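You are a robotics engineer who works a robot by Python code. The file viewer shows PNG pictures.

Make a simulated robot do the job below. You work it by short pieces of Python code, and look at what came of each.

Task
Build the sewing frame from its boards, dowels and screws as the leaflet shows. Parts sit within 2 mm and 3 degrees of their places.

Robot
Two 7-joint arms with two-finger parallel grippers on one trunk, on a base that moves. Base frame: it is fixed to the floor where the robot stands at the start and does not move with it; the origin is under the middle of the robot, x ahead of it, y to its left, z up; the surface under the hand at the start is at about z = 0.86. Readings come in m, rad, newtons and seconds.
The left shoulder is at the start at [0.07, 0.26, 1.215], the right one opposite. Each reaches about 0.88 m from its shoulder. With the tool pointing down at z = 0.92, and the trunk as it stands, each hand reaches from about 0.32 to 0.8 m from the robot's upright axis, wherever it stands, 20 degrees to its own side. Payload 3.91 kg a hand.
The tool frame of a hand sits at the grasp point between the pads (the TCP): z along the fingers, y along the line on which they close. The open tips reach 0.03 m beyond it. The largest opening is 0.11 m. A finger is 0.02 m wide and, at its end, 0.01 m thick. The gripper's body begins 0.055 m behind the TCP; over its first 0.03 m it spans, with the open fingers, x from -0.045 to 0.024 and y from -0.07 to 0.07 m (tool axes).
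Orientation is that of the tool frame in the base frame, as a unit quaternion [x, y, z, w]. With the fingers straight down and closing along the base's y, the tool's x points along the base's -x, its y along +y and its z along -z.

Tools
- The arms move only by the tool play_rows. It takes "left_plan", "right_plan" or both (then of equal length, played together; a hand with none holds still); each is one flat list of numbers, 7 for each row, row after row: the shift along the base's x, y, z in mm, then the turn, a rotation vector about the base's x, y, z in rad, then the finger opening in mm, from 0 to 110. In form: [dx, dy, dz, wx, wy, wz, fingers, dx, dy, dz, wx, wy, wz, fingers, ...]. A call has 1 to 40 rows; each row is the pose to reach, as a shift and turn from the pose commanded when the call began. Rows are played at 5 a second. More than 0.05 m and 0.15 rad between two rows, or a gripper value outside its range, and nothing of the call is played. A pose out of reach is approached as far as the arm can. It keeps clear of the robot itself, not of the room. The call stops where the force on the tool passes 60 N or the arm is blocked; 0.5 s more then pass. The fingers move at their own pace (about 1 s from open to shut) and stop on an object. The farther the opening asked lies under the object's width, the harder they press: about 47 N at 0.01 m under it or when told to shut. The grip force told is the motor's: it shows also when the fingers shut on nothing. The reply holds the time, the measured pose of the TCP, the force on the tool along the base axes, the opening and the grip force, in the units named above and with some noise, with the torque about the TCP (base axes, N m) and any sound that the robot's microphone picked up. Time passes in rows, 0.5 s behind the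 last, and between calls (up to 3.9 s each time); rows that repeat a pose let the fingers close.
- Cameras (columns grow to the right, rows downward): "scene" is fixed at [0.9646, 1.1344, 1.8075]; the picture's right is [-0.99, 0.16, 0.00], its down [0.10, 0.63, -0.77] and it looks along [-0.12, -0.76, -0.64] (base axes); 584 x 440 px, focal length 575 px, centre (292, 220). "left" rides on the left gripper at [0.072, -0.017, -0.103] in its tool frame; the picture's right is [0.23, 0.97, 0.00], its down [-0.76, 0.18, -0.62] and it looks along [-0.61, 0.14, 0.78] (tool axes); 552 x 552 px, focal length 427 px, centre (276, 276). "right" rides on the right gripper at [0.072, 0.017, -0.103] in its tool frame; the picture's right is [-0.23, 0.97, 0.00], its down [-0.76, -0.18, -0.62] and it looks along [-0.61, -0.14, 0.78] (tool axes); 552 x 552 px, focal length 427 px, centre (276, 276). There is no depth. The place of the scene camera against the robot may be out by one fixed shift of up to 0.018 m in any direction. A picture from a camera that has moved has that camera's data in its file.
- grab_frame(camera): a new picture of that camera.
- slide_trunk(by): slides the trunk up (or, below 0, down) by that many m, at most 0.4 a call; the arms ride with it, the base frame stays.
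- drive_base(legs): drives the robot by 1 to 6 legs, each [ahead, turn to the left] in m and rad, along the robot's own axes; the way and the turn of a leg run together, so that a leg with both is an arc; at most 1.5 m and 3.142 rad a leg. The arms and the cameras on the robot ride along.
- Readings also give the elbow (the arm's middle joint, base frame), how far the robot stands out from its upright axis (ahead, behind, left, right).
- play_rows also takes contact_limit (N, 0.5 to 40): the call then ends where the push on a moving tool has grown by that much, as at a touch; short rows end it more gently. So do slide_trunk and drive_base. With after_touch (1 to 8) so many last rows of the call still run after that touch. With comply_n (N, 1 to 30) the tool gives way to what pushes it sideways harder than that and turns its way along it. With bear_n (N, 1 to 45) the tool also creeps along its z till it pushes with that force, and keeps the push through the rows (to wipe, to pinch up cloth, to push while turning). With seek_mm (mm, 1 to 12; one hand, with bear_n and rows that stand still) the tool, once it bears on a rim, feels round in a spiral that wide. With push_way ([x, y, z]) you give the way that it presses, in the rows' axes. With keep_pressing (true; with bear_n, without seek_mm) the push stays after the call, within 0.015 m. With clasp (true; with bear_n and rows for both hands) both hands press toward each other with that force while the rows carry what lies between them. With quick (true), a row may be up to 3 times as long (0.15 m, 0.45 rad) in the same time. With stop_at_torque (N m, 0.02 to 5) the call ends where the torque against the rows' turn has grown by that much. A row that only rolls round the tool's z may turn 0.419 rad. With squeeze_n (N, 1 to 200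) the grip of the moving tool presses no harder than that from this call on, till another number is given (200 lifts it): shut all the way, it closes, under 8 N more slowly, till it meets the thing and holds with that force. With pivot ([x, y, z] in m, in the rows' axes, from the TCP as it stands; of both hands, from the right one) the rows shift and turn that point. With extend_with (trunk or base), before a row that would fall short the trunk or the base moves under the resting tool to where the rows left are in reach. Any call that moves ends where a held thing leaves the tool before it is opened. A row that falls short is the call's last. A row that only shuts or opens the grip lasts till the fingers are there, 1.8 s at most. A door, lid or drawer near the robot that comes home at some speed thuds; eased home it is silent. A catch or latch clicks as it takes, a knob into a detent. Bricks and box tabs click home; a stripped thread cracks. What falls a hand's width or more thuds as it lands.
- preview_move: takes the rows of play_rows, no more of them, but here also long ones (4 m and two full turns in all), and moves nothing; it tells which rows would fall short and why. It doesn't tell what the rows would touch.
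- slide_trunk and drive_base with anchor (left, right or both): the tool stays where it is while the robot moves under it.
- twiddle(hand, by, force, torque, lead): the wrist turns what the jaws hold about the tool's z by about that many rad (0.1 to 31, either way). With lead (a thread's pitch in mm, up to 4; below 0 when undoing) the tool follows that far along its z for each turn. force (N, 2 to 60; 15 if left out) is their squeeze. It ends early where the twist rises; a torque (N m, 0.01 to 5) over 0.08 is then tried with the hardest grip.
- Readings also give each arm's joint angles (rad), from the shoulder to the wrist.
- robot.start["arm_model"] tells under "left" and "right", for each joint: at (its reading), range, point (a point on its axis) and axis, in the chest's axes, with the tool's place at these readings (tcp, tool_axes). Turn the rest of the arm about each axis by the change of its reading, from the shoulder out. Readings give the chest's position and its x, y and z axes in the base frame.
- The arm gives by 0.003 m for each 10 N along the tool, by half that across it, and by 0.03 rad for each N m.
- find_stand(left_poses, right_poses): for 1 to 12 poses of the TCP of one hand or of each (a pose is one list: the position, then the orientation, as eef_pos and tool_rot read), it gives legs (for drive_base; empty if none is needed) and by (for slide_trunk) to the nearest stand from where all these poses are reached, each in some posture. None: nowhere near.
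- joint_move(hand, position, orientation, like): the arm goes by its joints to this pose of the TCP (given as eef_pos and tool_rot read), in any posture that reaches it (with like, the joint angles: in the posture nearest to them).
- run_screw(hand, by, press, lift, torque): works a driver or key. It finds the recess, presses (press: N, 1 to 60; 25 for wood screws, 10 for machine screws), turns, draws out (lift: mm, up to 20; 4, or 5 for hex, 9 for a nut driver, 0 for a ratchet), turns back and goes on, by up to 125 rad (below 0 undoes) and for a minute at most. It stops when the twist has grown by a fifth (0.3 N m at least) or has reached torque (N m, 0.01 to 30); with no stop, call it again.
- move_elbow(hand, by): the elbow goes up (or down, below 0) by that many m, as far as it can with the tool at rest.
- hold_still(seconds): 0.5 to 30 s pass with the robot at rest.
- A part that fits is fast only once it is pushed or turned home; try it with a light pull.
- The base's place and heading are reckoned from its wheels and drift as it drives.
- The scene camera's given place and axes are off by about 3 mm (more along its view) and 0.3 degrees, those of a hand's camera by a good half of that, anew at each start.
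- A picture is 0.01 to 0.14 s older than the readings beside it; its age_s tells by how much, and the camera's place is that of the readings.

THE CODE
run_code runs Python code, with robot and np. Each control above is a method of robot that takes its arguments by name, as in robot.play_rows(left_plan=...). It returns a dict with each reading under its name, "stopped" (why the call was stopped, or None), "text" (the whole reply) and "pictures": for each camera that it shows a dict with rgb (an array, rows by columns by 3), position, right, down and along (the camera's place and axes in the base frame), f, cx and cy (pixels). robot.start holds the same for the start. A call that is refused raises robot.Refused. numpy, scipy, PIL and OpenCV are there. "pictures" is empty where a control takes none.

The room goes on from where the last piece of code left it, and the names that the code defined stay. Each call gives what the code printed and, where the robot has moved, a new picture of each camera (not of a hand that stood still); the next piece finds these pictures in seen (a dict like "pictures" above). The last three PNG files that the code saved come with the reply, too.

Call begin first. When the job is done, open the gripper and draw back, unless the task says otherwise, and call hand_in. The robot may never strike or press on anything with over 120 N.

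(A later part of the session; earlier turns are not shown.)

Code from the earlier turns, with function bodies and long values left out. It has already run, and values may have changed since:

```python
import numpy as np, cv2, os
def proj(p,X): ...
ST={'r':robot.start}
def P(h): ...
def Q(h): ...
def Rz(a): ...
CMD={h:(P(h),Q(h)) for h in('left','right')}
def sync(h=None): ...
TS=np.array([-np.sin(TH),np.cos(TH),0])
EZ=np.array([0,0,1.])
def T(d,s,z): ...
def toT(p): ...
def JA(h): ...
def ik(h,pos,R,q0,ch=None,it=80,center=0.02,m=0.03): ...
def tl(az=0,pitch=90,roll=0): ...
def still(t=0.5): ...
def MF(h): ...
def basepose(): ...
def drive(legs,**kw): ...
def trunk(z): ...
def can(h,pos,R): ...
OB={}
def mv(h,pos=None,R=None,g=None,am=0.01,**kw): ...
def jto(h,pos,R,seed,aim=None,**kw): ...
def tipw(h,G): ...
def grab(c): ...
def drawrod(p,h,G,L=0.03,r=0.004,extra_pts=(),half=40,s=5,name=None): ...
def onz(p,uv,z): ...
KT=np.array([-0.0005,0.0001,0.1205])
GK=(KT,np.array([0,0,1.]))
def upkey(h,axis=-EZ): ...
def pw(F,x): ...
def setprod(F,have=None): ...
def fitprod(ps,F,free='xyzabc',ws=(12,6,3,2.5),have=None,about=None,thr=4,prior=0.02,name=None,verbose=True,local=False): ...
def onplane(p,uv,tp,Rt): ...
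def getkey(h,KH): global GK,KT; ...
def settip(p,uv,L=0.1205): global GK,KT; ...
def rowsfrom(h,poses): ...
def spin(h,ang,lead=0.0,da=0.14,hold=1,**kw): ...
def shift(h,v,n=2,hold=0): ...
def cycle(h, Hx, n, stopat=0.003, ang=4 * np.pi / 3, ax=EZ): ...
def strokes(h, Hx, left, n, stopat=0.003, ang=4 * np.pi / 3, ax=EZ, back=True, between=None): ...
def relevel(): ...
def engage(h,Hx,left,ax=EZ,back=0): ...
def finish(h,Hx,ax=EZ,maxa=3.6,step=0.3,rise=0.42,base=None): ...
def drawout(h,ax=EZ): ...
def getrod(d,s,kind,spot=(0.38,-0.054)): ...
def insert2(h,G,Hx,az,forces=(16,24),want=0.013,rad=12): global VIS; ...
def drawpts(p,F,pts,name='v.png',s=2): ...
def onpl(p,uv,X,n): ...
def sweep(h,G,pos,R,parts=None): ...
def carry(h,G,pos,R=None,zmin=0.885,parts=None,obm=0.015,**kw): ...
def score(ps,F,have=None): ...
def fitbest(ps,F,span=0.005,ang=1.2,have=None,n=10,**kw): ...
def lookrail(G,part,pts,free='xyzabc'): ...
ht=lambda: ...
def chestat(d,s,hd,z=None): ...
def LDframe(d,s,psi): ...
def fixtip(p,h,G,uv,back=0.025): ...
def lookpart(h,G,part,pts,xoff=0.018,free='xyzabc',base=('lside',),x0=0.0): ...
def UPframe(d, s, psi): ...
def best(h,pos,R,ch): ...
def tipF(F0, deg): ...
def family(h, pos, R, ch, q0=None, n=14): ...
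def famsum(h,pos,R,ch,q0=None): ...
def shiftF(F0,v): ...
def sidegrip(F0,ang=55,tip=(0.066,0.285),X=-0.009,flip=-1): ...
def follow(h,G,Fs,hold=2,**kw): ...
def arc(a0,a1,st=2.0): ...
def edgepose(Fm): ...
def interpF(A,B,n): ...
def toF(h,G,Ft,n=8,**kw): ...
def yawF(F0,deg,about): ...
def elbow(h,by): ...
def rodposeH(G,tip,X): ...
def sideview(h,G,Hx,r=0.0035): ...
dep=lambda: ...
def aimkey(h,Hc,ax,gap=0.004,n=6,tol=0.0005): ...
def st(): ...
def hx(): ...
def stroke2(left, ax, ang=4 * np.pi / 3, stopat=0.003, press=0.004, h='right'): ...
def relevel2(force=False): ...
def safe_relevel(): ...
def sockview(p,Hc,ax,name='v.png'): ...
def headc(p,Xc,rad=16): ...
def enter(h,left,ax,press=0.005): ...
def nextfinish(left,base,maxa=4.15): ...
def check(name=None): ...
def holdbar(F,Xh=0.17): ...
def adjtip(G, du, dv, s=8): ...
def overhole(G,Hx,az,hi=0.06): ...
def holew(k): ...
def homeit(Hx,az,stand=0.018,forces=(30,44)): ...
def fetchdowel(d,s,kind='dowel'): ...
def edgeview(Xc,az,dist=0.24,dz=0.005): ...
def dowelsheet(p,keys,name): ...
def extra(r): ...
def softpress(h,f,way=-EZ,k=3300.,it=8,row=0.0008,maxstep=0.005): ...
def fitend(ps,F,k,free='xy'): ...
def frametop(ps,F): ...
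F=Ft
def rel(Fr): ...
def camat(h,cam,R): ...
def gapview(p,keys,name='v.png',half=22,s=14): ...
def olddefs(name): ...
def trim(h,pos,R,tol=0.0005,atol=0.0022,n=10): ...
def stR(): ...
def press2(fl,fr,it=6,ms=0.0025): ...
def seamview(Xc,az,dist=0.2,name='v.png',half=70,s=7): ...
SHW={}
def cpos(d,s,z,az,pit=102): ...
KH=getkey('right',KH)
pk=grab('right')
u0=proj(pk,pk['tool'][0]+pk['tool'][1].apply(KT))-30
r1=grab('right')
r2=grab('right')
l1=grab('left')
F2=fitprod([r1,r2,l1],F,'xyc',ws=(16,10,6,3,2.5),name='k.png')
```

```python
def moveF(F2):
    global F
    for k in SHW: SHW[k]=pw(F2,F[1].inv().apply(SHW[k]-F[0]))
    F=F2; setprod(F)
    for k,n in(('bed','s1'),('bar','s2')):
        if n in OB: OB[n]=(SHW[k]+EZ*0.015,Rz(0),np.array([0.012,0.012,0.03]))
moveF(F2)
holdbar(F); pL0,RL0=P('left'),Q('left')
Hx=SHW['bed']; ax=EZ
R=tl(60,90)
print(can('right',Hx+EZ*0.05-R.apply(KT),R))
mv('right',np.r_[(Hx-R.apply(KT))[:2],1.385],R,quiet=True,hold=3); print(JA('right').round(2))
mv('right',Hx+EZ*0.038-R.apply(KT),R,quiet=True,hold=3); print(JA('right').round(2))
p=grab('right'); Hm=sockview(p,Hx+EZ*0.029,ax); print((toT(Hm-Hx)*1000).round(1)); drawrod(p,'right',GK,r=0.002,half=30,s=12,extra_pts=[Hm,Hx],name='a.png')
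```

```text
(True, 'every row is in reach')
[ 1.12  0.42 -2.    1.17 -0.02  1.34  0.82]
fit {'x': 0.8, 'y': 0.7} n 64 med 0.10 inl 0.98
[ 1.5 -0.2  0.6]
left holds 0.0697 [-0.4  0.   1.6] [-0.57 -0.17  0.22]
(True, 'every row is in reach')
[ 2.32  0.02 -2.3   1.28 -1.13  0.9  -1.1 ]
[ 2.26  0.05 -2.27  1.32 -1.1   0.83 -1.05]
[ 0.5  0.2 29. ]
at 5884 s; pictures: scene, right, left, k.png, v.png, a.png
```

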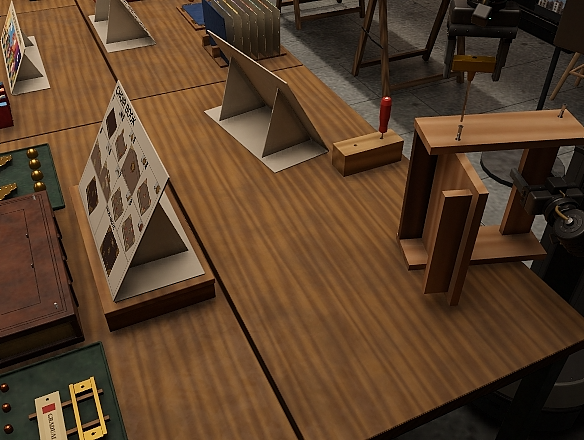

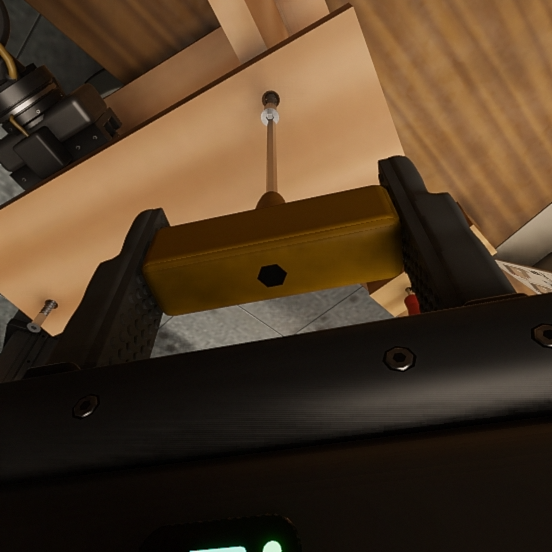

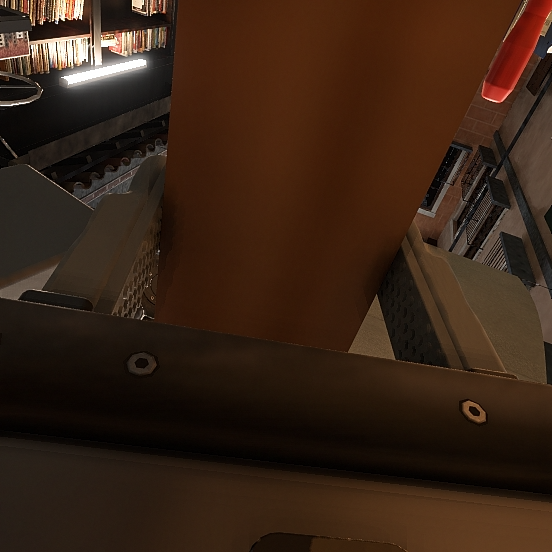

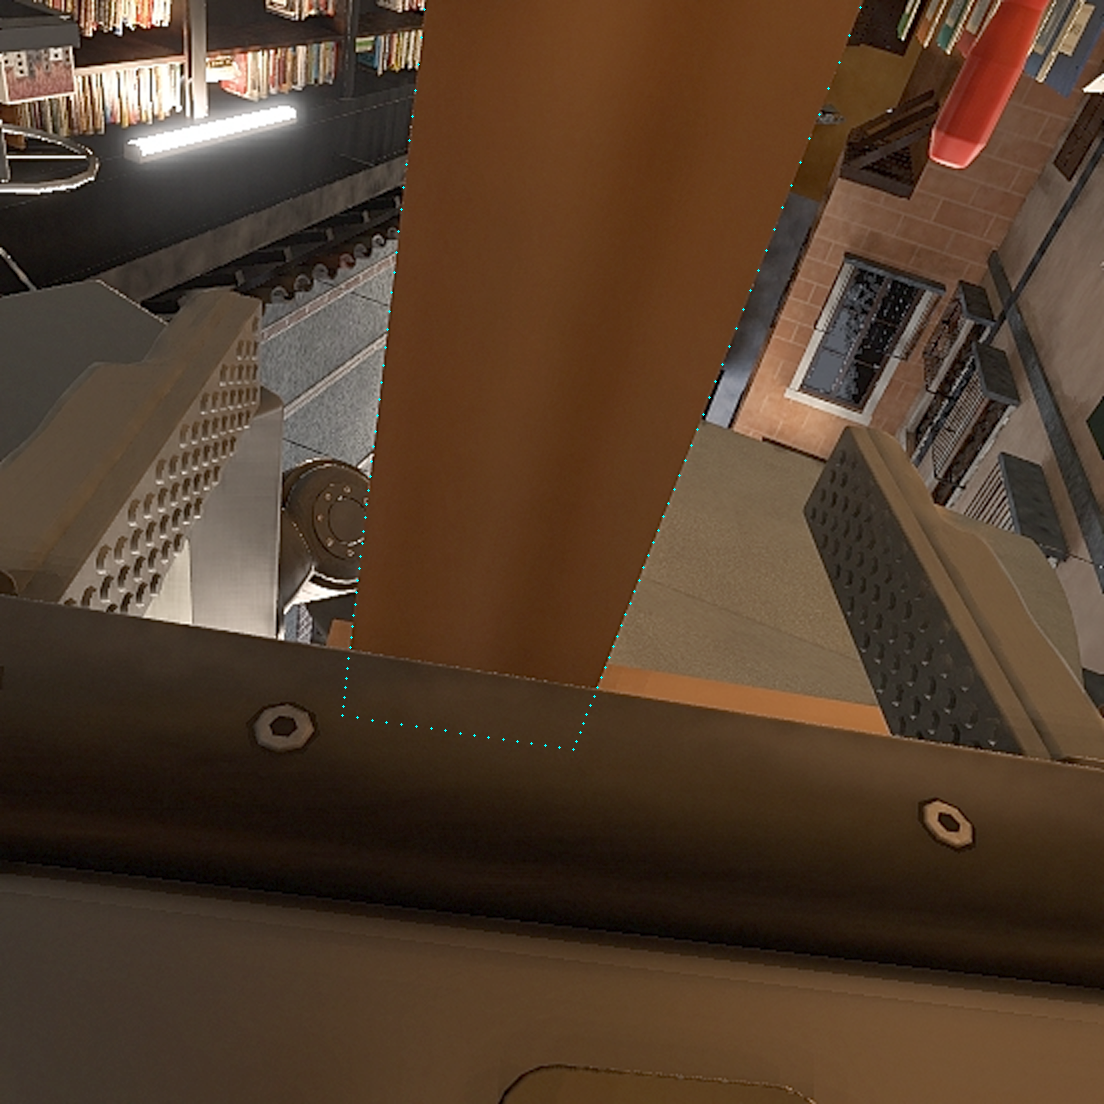

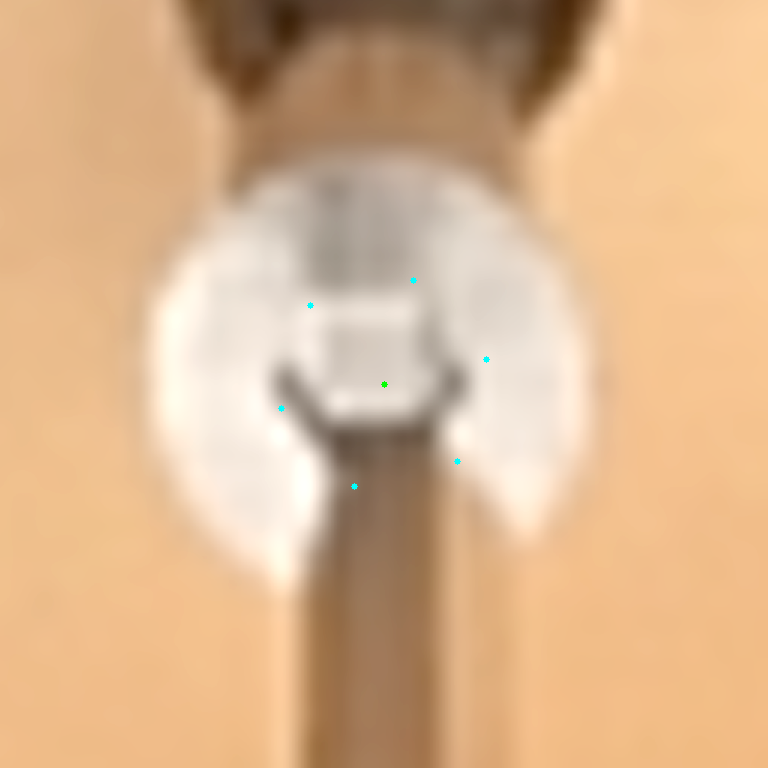

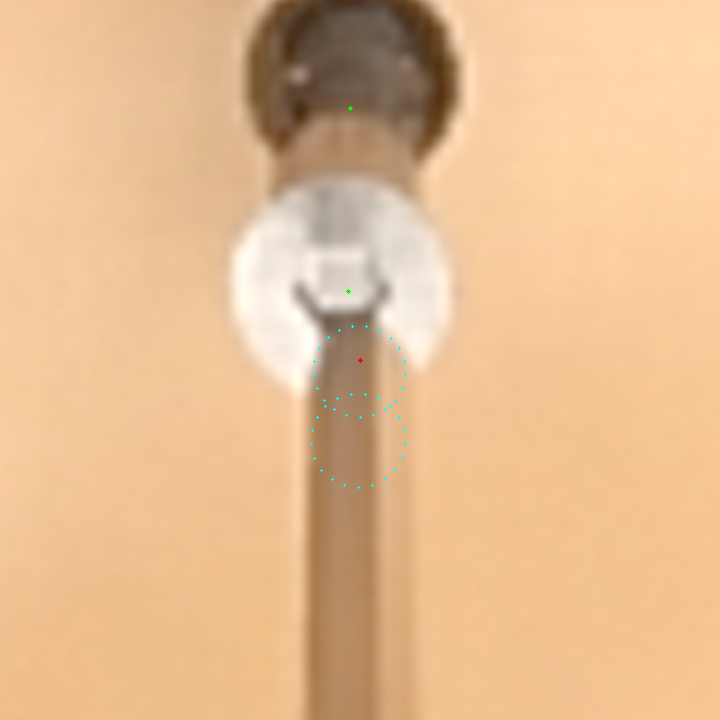

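```python
spin('right',-1.047+0.21,hold=3); print(JA('right').round(2))
left=0.029
ok=enter('right',left,ax,press=0.005); print(ok,MF('right'))
p=grab('right'); drawrod(p,'right',GK,r=0.002,half=30,s=12,extra_pts=[Hx],name='a.png')
```

```text
[ 2.28  0.04 -2.3   1.33 -1.08  0.84 -1.88]
aim 0.5 in 0.7 head-tip px [ 0.1 -1.9]
aim 0.2 in 2.9 head-tip px [0.3 2.6]
True [0.2 0.6 8.8]
at 5901 s; pictures: scene, right, left, a.png
```

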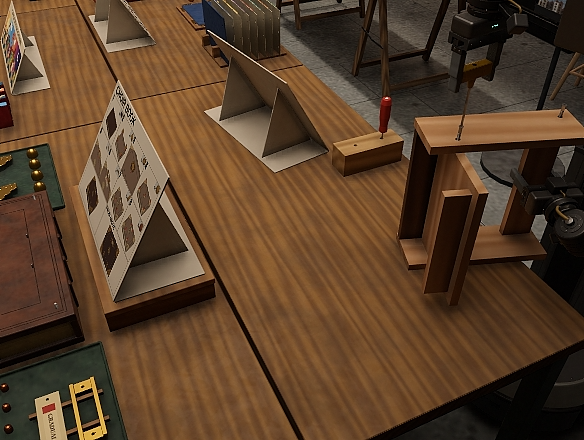

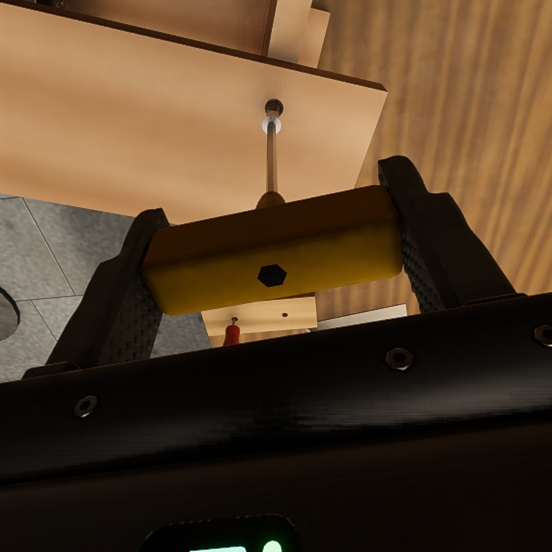

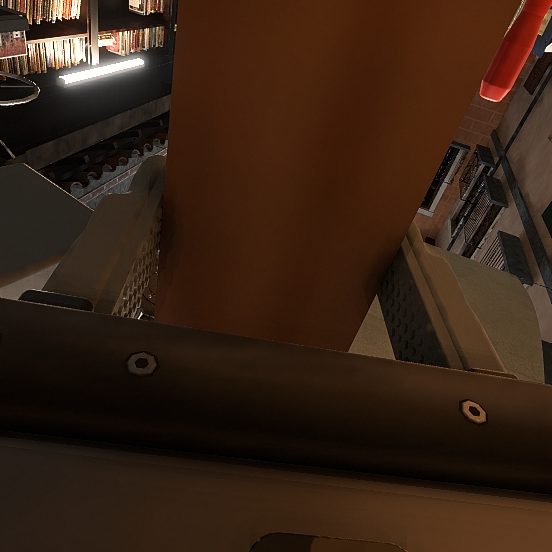

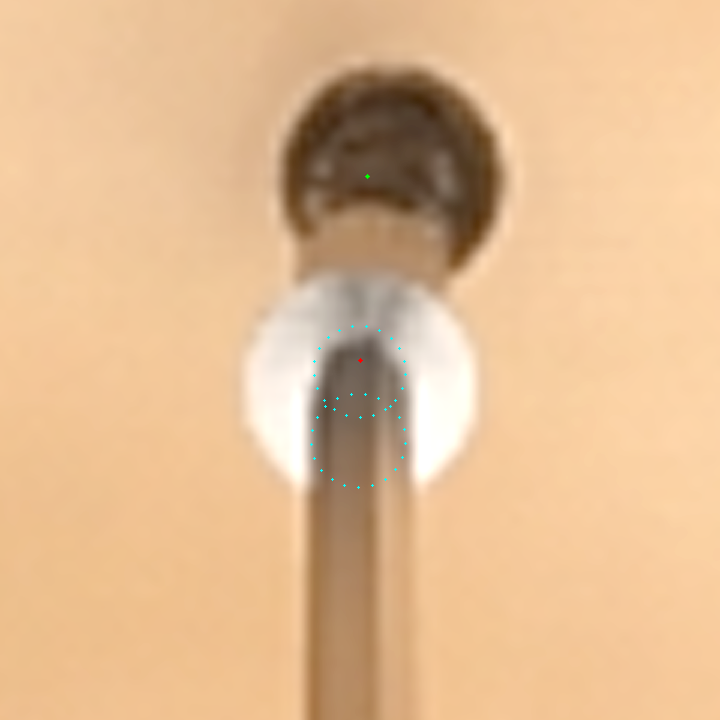

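```python
u0=proj(p,p['tool'][0]+p['tool'][1].apply(KT))-30
Hm=onz(p,u0+np.array([392,175])/12,1.196); print((toT(Hm-Hx)*1000).round(1))
Hx=Hm-(P('left')-pL0)*[1,1,0]; SHW['bed']=Hx
e=hx()-tipw('right',GK); e[2]=0; print((toT(e)*1000).round(1)); shift('right',e-EZ*0.001,hold=2); print(MF('right'))
t0=(tipw('right',GK)-hx())[2]
lg=spin('right',4*np.pi/3,lead=0.003); still(); print(lg,'tip %.1f -> %.1f'%(t0*1000,(tipw('right',GK)-hx())[2]*1000),JA('right').round(2),MF('left'))
p=grab('right'); drawrod(p,'right',GK,r=0.002,half=30,s=12,extra_pts=[Hx],name='a.png')
```

```text
[ 1.2 -0.  -0. ]
[ 2.  -0.1  0. ]
[-0.55 -0.51 10.72]
[(-0.19, [-0.9, -0.9, 11.7]), (-0.25, [-1.6, -1.7, 10.8])] tip 25.5 -> 23.3 [ 2.19  0.07 -2.16  1.3  -1.24  0.74  2.37] [ 1.85  1.74 -0.2 ]
at 5910 s; pictures: scene, right, a.png
```

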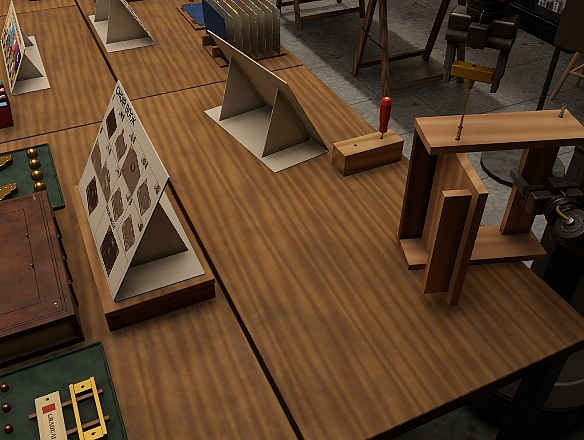

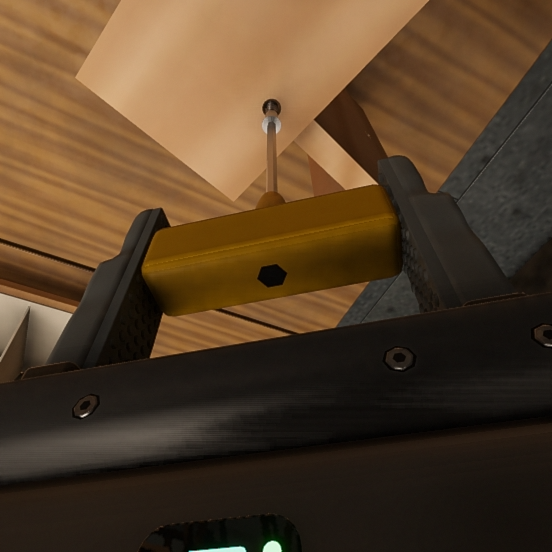

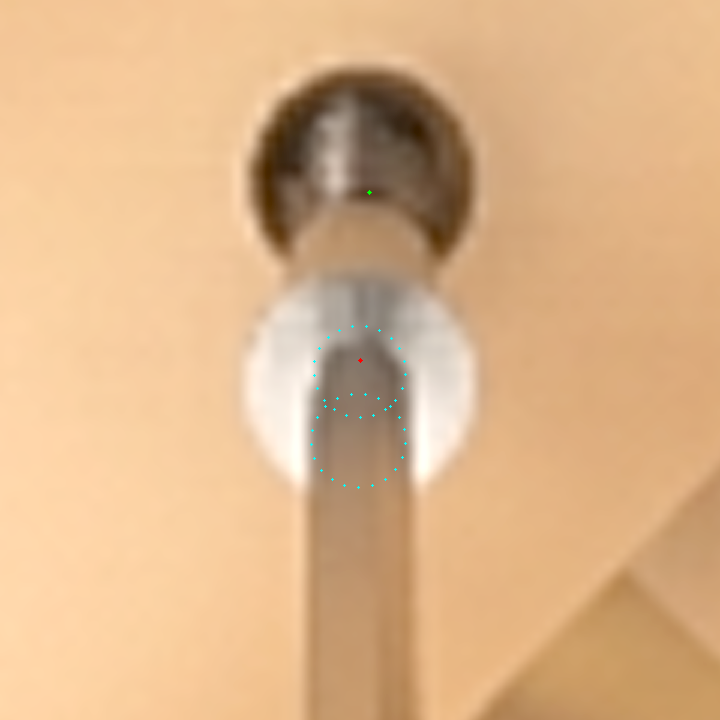

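```python
drawout('right',ax); left=0.0265
for i in range(4):
    left,a=stroke2(left,ax,press=0.005)
print(left,JA('right').round(2))
p=grab('right'); drawrod(p,'right',GK,r=0.002,half=30,s=12,extra_pts=[hx()],name='a.png')
```

```text
left 26.5 aim 0.5 in 2.6 -> 23.4 tq [-0.25, -0.29] F [10.4 -1.1 -0.3] L [ 0.1 -0.1 -0. ] [0.3 0.1 0. ] j7 2.36
left 24.0 aim 0.4 in -0.2 -> 21.8 tq [-0.25, -0.37] F [10.6 -0.3 -0. ] L [0.1 0.2 0. ] [ 0.5  0.1 -0.1] j7 2.36
left 21.9 aim 0.2 in 2.7 -> 20.1 tq [-0.41, -0.41] F [12.9 -0.7 -0.3] L [0.1 0.3 0.1] [ 0.3  0.1 -0.1] j7 2.33
left 20.0 aim 0.4 in -1.3 -> 18.2 tq [-0.44, -0.47] F [14.2 -0.9 -1.2] L [0.1 0.3 0.2] [ 0.5  0.1 -0.1] j7 2.35
0.018097720591617177 [ 2.18  0.09 -2.13  1.31 -1.25  0.71  2.31]
at 6002 s; pictures: scene, right, left, a.png
```

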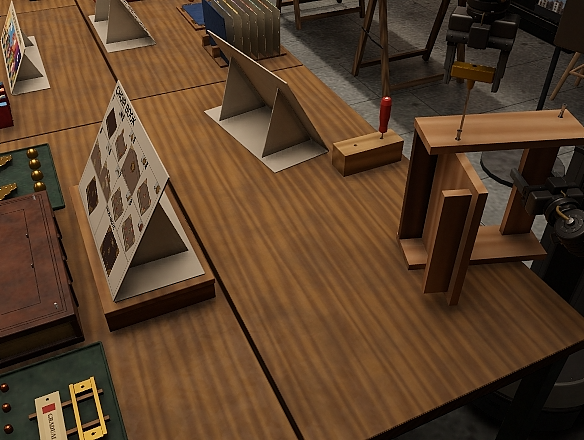

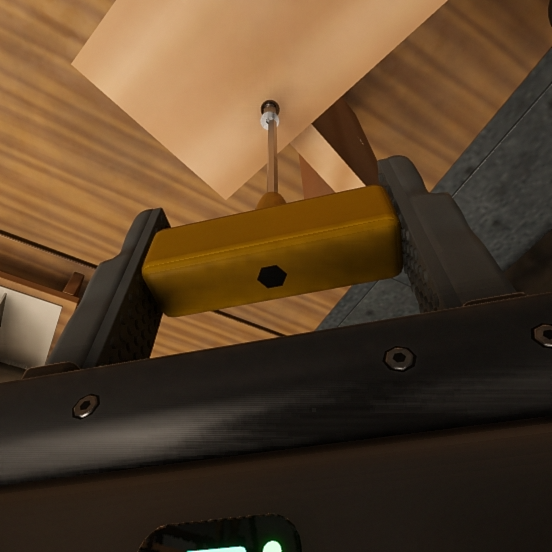

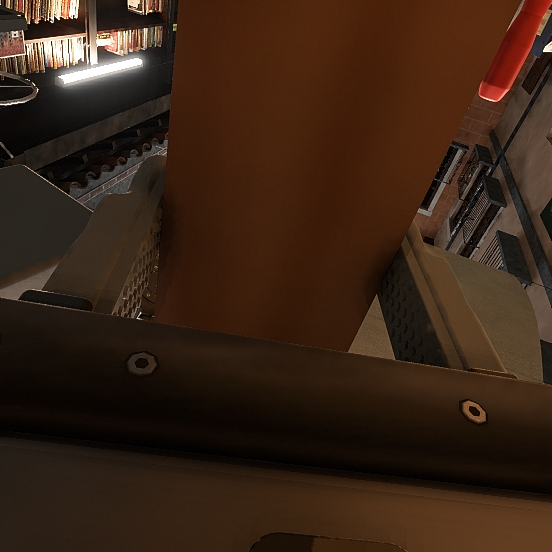

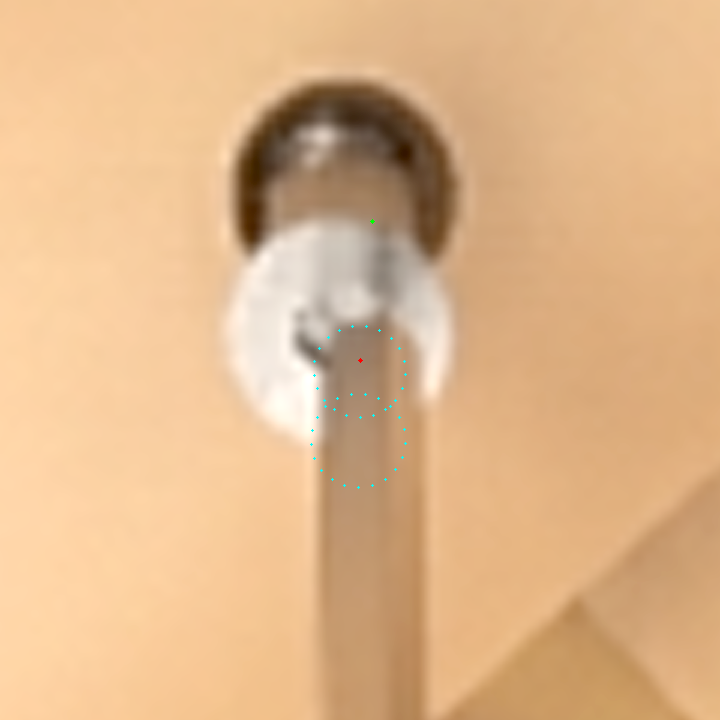

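```python
def retip(p,x,y,s=12,half=30):
    u0=proj(p,p['tool'][0]+p['tool'][1].apply(KT))-half; settip(p,u0+np.array([x,y])/s)
retip(p,373,365)
for i in range(4):
    left,a=stroke2(left,ax,press=0.005)
print(left,JA('right').round(2))
p=grab('right'); drawrod(p,'right',GK,r=0.002,half=30,s=12,extra_pts=[hx()],name='a.png')
```

```text
KT [ -0.6  -0.4 120.5]
left 18.1 aim 0.5 in 3.8 -> 16.2 tq [-0.47, -0.54] F [11.3 -1.4 -1.4] L [-0.2  1.   1.1] [0.3 0.1 0. ] j7 2.34
left 16.2 aim 0.1 in -0.8 -> 15.3 tq [-0.35, -0.62] F [12.6 -0.1 -1.7] L [-0.1  1.1  1.2] [0.3 0.1 0. ] j7 2.31
left 14.7 aim 0.2 in 2.6 -> 12.1 tq [-0.67, -0.67] F [10.8  1.4 -1.1] L [0.  1.3 1.2] [ 0.3 -0.  -0.1] j7 2.34
left 12.4 aim 0.1 in 2.7 -> 9.7 tq [-0.67, -0.67] F [10.7  0.4 -0.9] L [0.  1.3 1.4] [0.3 0.1 0.1] j7 2.31
0.010059470173660736 [ 2.16  0.09 -2.11  1.32 -1.26  0.68  2.28]
at 6097 s; pictures: scene, right, left, a.png
```

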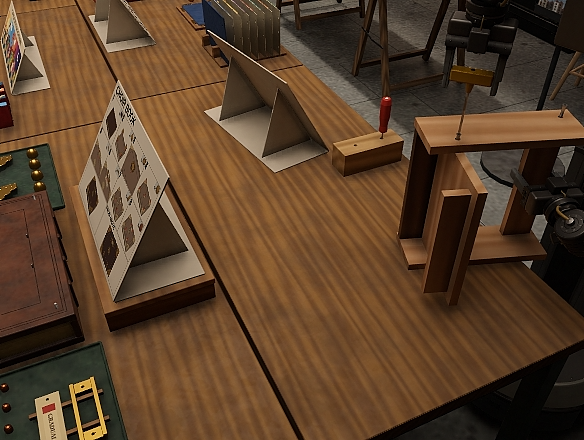

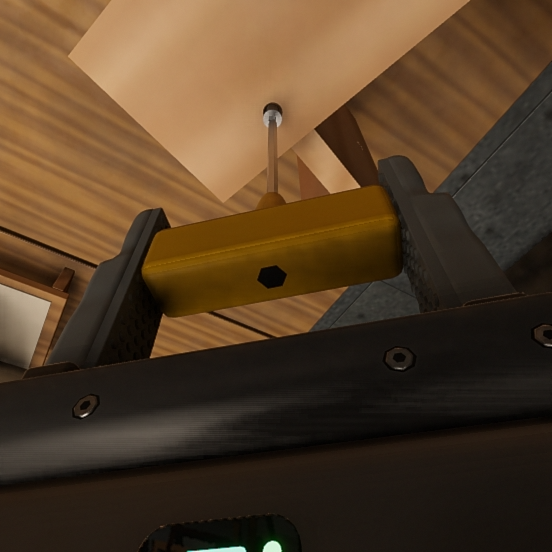

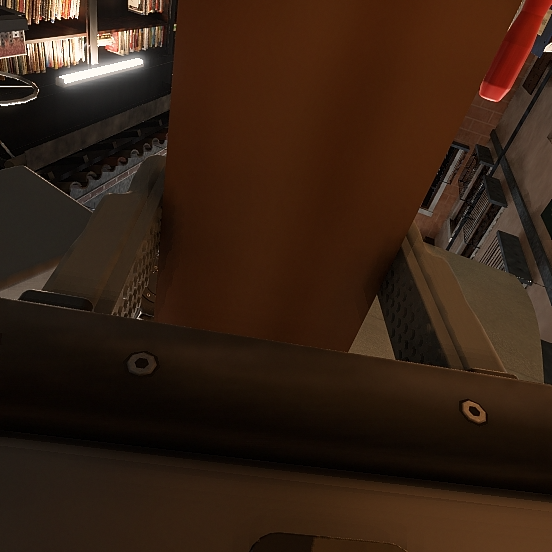

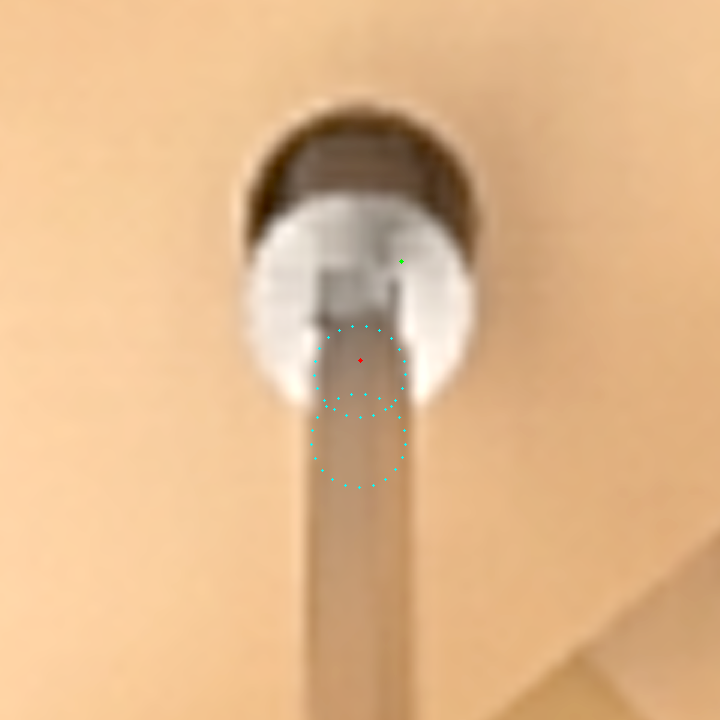

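```python
for i in range(3):
    left,a=stroke2(left,ax,press=0.005)
print(left,JA('right').round(2))
p=grab('right'); drawrod(p,'right',GK,r=0.002,half=30,s=12,extra_pts=[hx()],name='a.png')
```

```text
left 10.1 aim 0.4 in 4.1 -> 7.1 tq [-0.73, -0.77] F [10.8  0.5 -0.8] L [1.1 1.1 2. ] [0.1 0.1 0. ] j7 2.31
left 7.6 aim 0.2 in 4.3 -> 5.6 tq [-0.78, -0.84] F [10.4 -0.1 -1.4] L [1.  1.7 0.1] [0.1 0.1 0. ] j7 2.29
left 5.6 aim 0.2 in 1.9 -> 2.5 tq [-0.88, -0.91] F [ 7.5 -0.7  0.3] L [2.1 1.4 1.5] [ 0.2  0.1 -0.1] j7 2.27
0.003049584523591514 [ 2.14  0.1  -2.09  1.32 -1.27  0.65  2.24]
at 6164 s; pictures: scene, right, a.png
```

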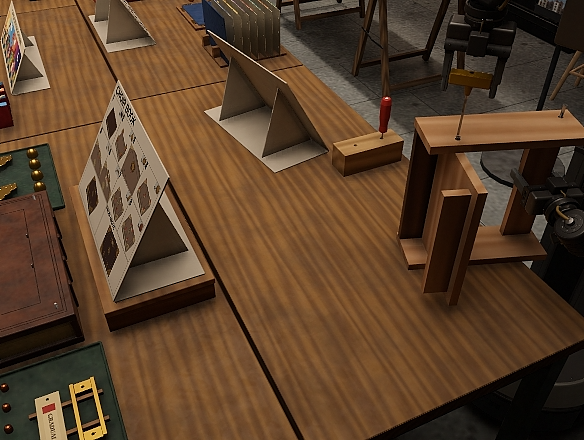

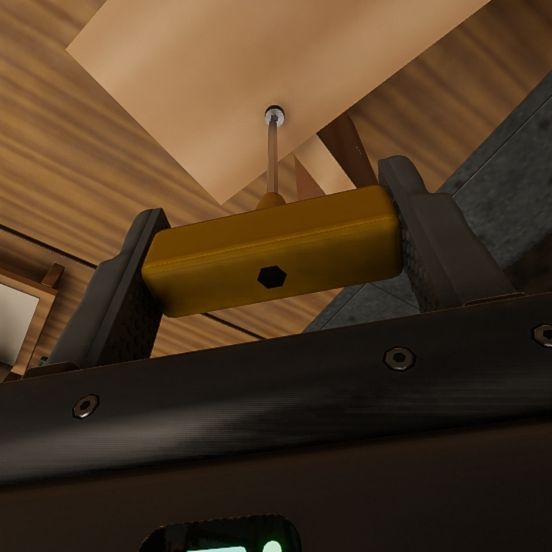

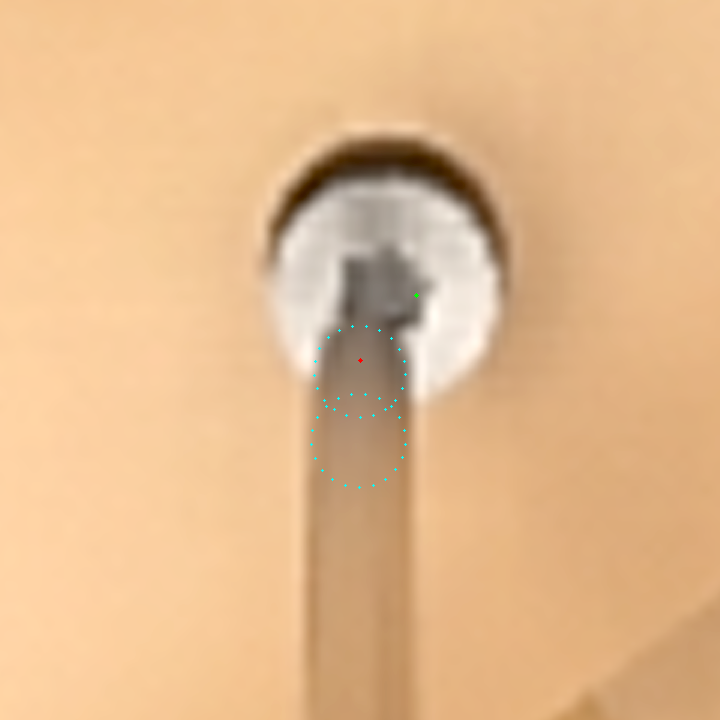

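```python
def hx(): return Hx+(P('left')-pL0)*[1,1,0]
def vfinish(left,base,press=0.005,rise=0.45,back=4*np.pi/3-0.03):
    # starts with the key drawn out
    spin('right',-back,hold=3); still(); CMD['right']=(P('right'),CMD['right'][1]); upkey('right',-EZ)
    assert enter('right',left,EZ,press=press)
    tq=[]; a=0; done=False
    while True:
        st_=0.42 if (not tq or tq[-1]<base+0.13) else 0.1
        st_=min(st_,4*np.pi/3-a)
        if st_<0.01: break
        lg=spin('right',st_,lead=0.003,hold=1,da=0.11); a+=st_; tq.append(-lg[-1][0])
        if tq[-1]>base+rise: done=True; break
    still(); new=(tipw('right',GK)-hx())[2]+0.003
    print('seated' if done else '',tq,'a %.2f head %.1f'%(a,new*1000),MF('right'),'j7 %.2f'%JA('right')[6]); return done,a,new
done,a,left=vfinish(0.0042,0.95)
p=grab('right'); drawrod(p,'right',GK,r=0.002,half=30,s=12,extra_pts=[hx()],name='a.png')
```

```text
aim 0.4 in 3.0 head-tip px [0.3 2.3]
 [0.93, 0.93, 0.95, 0.93, 0.96, 0.95, 0.74, 0.93, 0.98, 1.0] a 4.19 head 1.6 [ 0.07 -0.58 11.13] j7 2.28
at 6194 s; pictures: scene, right, a.png
```

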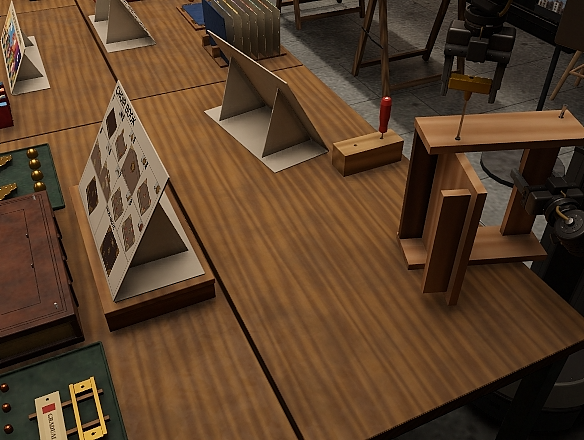

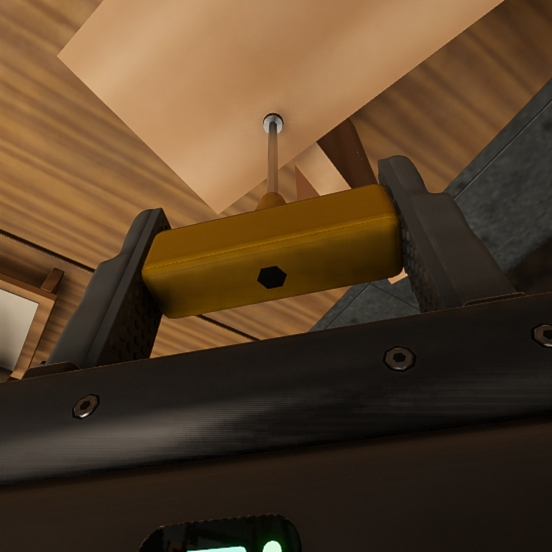

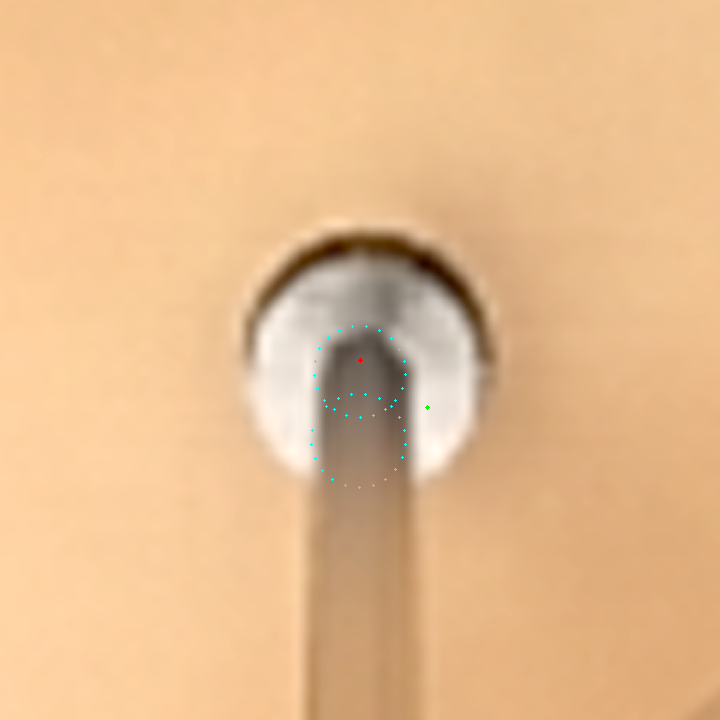

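```python
drawout('right',ax)
done,a,left=vfinish(0.002,1.0)
p=grab('right'); drawrod(p,'right',GK,r=0.002,half=30,s=12,extra_pts=[hx()],name='a.png')
```

```text
aim 0.3 in 2.6 head-tip px [0.8 2.1]
 [1.01, 0.97, 1.0, 1.01, 0.99, 1.02, 1.01, 0.21, 1.02, 1.06] a 4.19 head -0.7 [ 0.35 -1.18  9.41] j7 2.25
at 6225 s; pictures: scene, a.png
```

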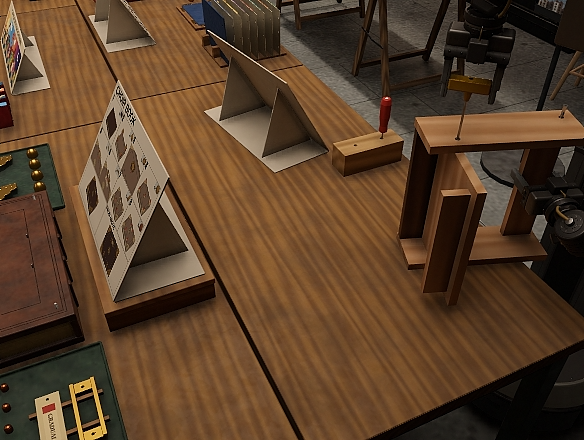

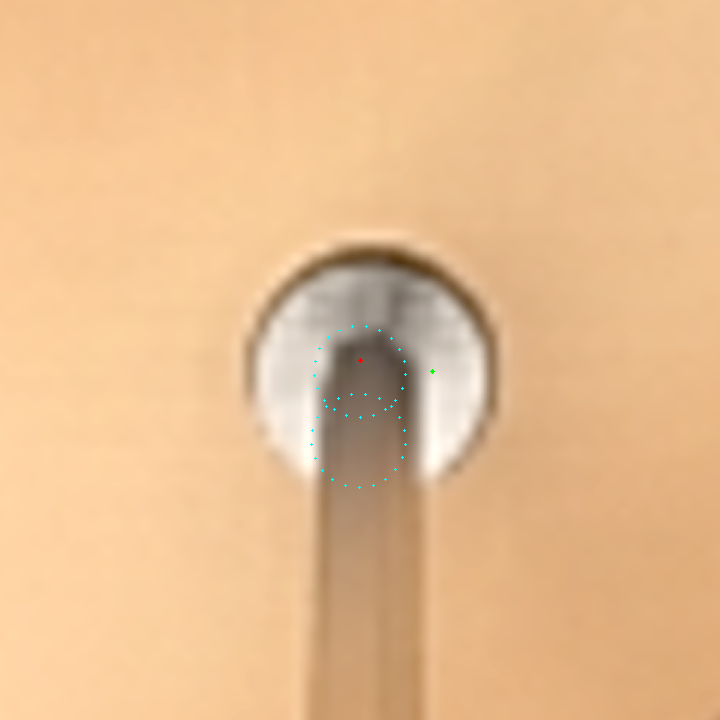

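```python
retip(p,370,364)
drawout('right',ax)
done,a,left=vfinish(-0.0002,1.03)
p=grab('right'); drawrod(p,'right',GK,r=0.002,half=30,s=12,extra_pts=[hx()],name='a.png')
```

```text
KT [ -0.8  -0.  120.5]
aim 0.3 in 1.8 head-tip px [0.3 2.1]
aim 0.4 in -0.3 head-tip px [ 1.1 -1.4]
aim 0.5 in 3.1 head-tip px [0.8 1.8]
seated [0.61, 1.07, 1.09, 1.1, 1.08, 1.06, 1.57] a 2.94 head -0.2 [-0.4  -1.98  9.36] j7 0.82
at 6273 s; pictures: scene, right, a.png
```

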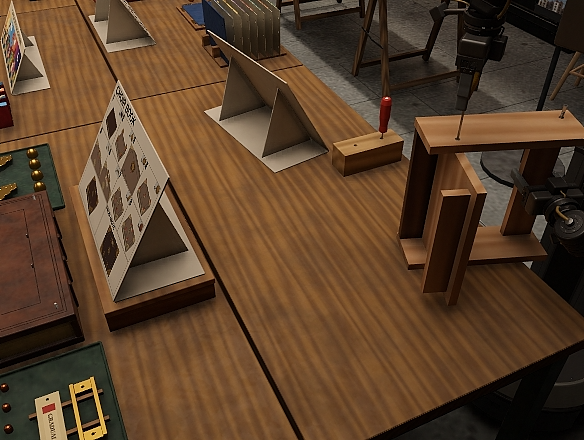

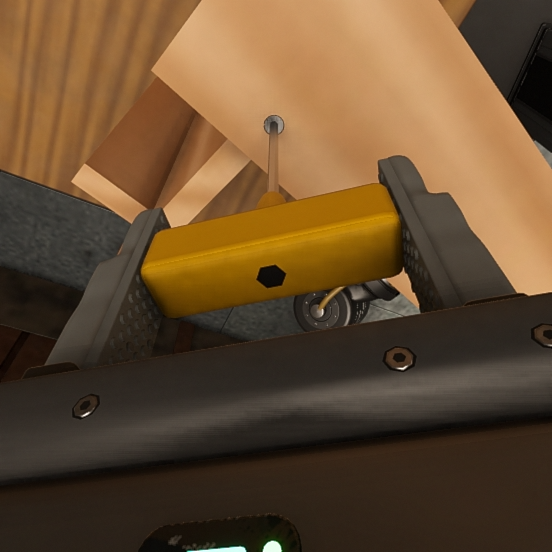

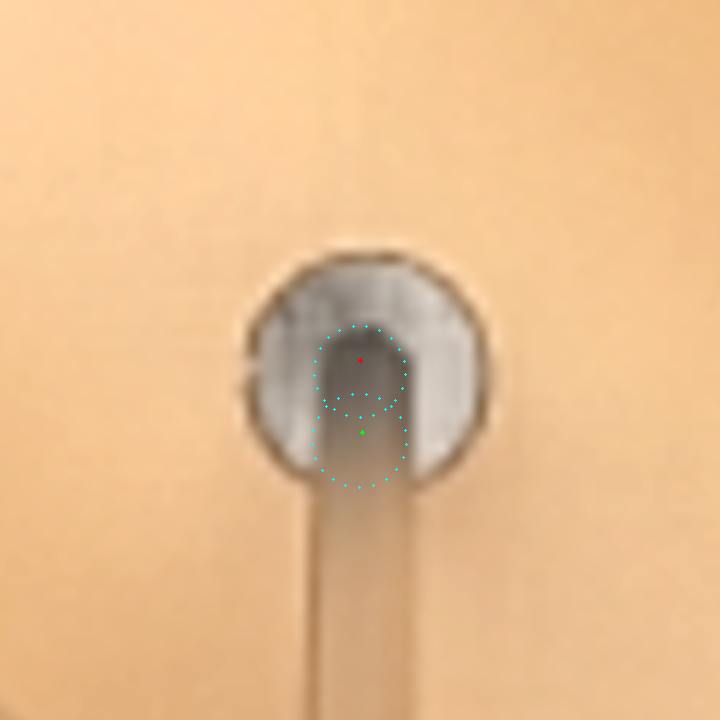

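```python
lg=spin('right',0.04,hold=2); print(lg)
spin('right',-0.04,hold=0); drawout('right',ax); OB.pop('s1')
shift('right',EZ*0.045,n=4,hold=1); still(); sync('right')
dl=(P('left')-pL0)*[1,1,0]; print((toT(dl)*1000).round(1))
Hx=SHW['bar']
R=tl(90,90)
for az in (0,60,100,130):
    Ra=tl(az,90); q,e=ik('right',Hx+EZ*0.035-Ra.apply(KT),Ra,JA('right'),it=100,center=0.005); print(az,q.round(2),round(e,4))
```

```text
[(-1.57, [-1.3, -2.0, 8.8])]
[0.4 0.1 0. ]
0 [ 2.35  0.08 -1.75  2.11 -1.05  0.6   0.88] 0.0
60 [ 2.38  0.08 -1.79  2.11 -0.99  0.61 -0.15] 0.0
100 [ 2.39  0.07 -1.81  2.11 -0.96  0.61 -0.85] 0.0
130 [ 2.57 -0.37 -2.54  1.27 -1.44  1.68  2.97] 0.3636
at 6279 s; pictures: scene, right
```

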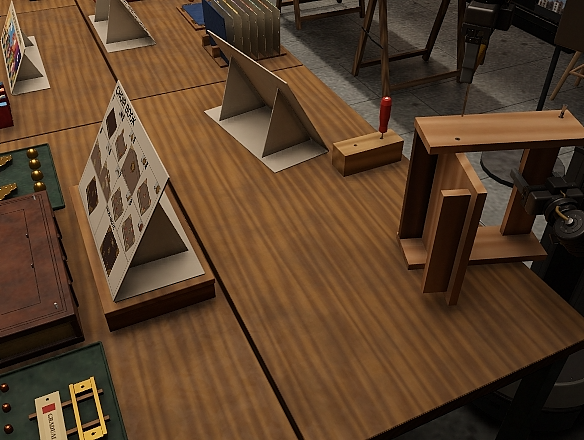

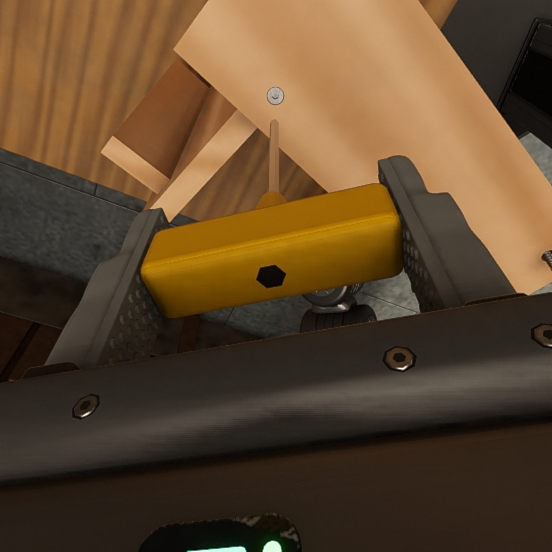

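```python
R=tl(40,90)
mv('right',np.r_[(hx()-R.apply(KT))[:2],1.375],R,quiet=True,hold=1); print(JA('right').round(2))
R=tl(140,90)
mv('right',np.r_[(hx()-R.apply(KT))[:2],1.375],R,quiet=True,hold=3); print(JA('right').round(2))
mv('right',hx()+EZ*0.040-R.apply(KT),R,quiet=True,hold=3); print(JA('right').round(2))
p=grab('right'); Hm=sockview(p,hx()+EZ*0.029,ax); print((toT(Hm-hx())*1000).round(1)); drawrod(p,'right',GK,r=0.002,half=30,s=12,extra_pts=[Hm,hx()],name='a.png')
```

```text
[ 2.45  0.09 -1.81  2.07 -0.96  0.69  0.16]
[ 2.54  0.06 -1.92  2.09 -0.81  0.7  -1.54]
[ 2.5   0.04 -1.93  2.11 -0.8   0.64 -1.52]
[ 3.4  4.3 29. ]
at 6288 s; pictures: scene, right, left, v.png, a.png
```

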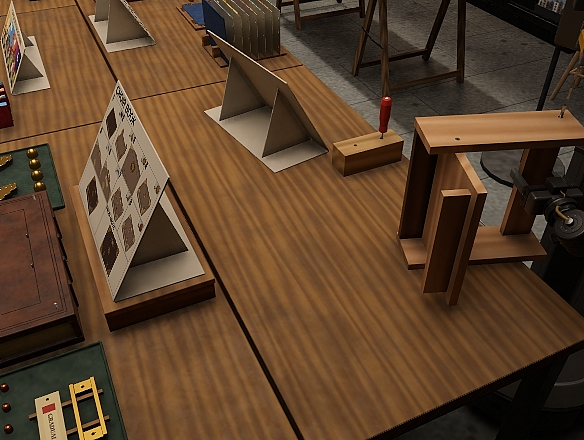

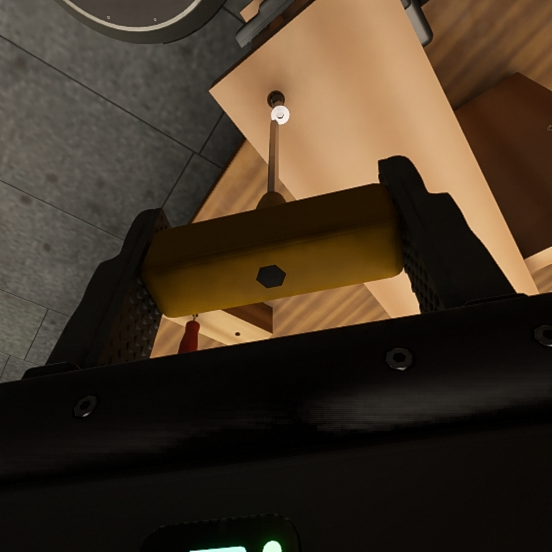

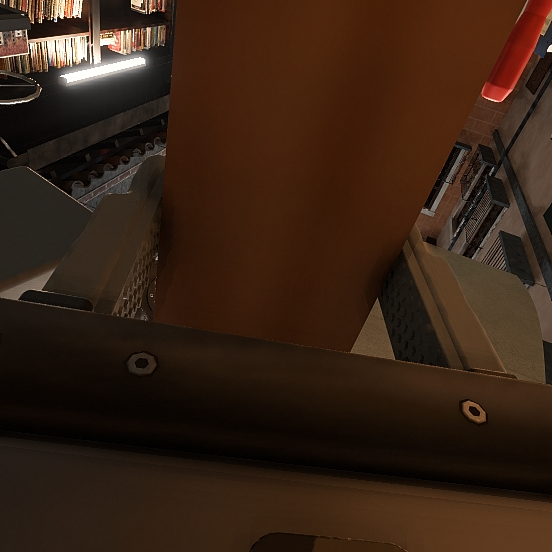

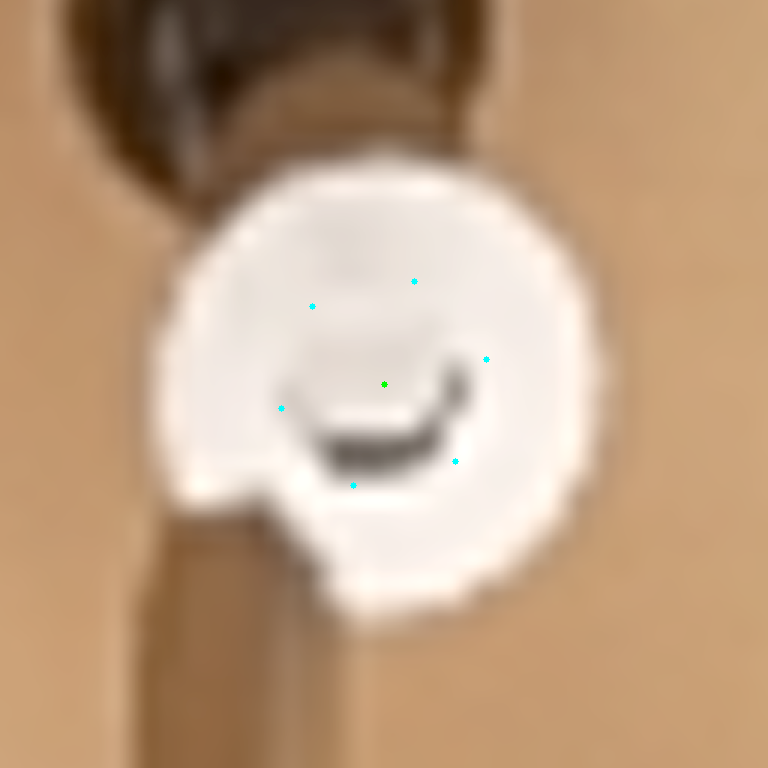

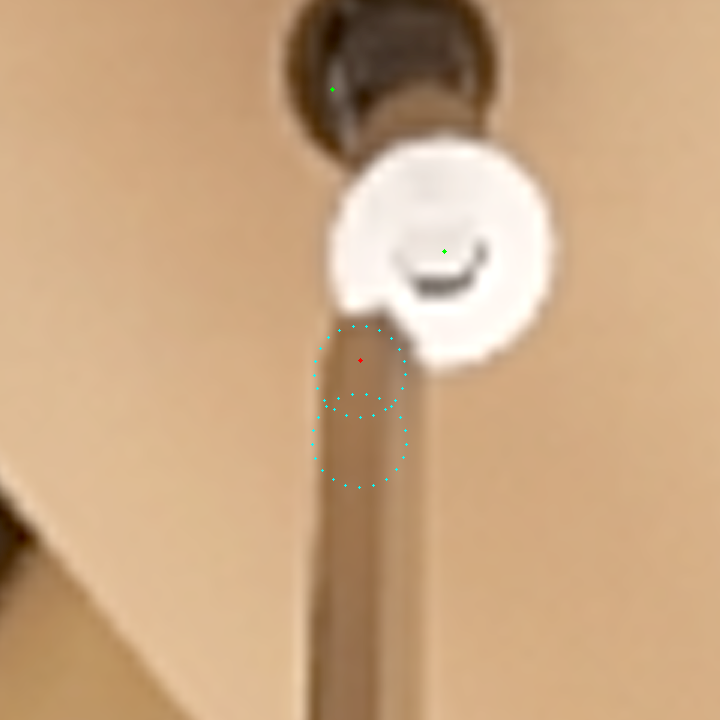

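```python
u0=proj(p,p['tool'][0]+p['tool'][1].apply(KT))-30
Hm=onz(p,u0+np.array([390,62])/12,1.196); print((toT(Hm-hx())*1000).round(1))
Hx=Hm-(P('left')-pL0)*[1,1,0]; SHW['bar']=Hx
retip(p,371,358)
spin('right',0.17,hold=3); left=0.029
ok=enter('right',left,ax,press=0.005); print(ok,MF('right'),MF('left'))
p=grab('right'); drawrod(p,'right',GK,r=0.002,half=30,s=12,extra_pts=[hx()],name='a.png')
```

```text
[ 1.5  2.8 -0. ]
KT [ -0.9   0.5 120.5]
aim 0.5 in 3.4 head-tip px [0.6 1.1]
True [ 0.  -0.9 13.8] [-0.1  0.4 -1.3]
at 6299 s; pictures: scene, right, left, a.png
```

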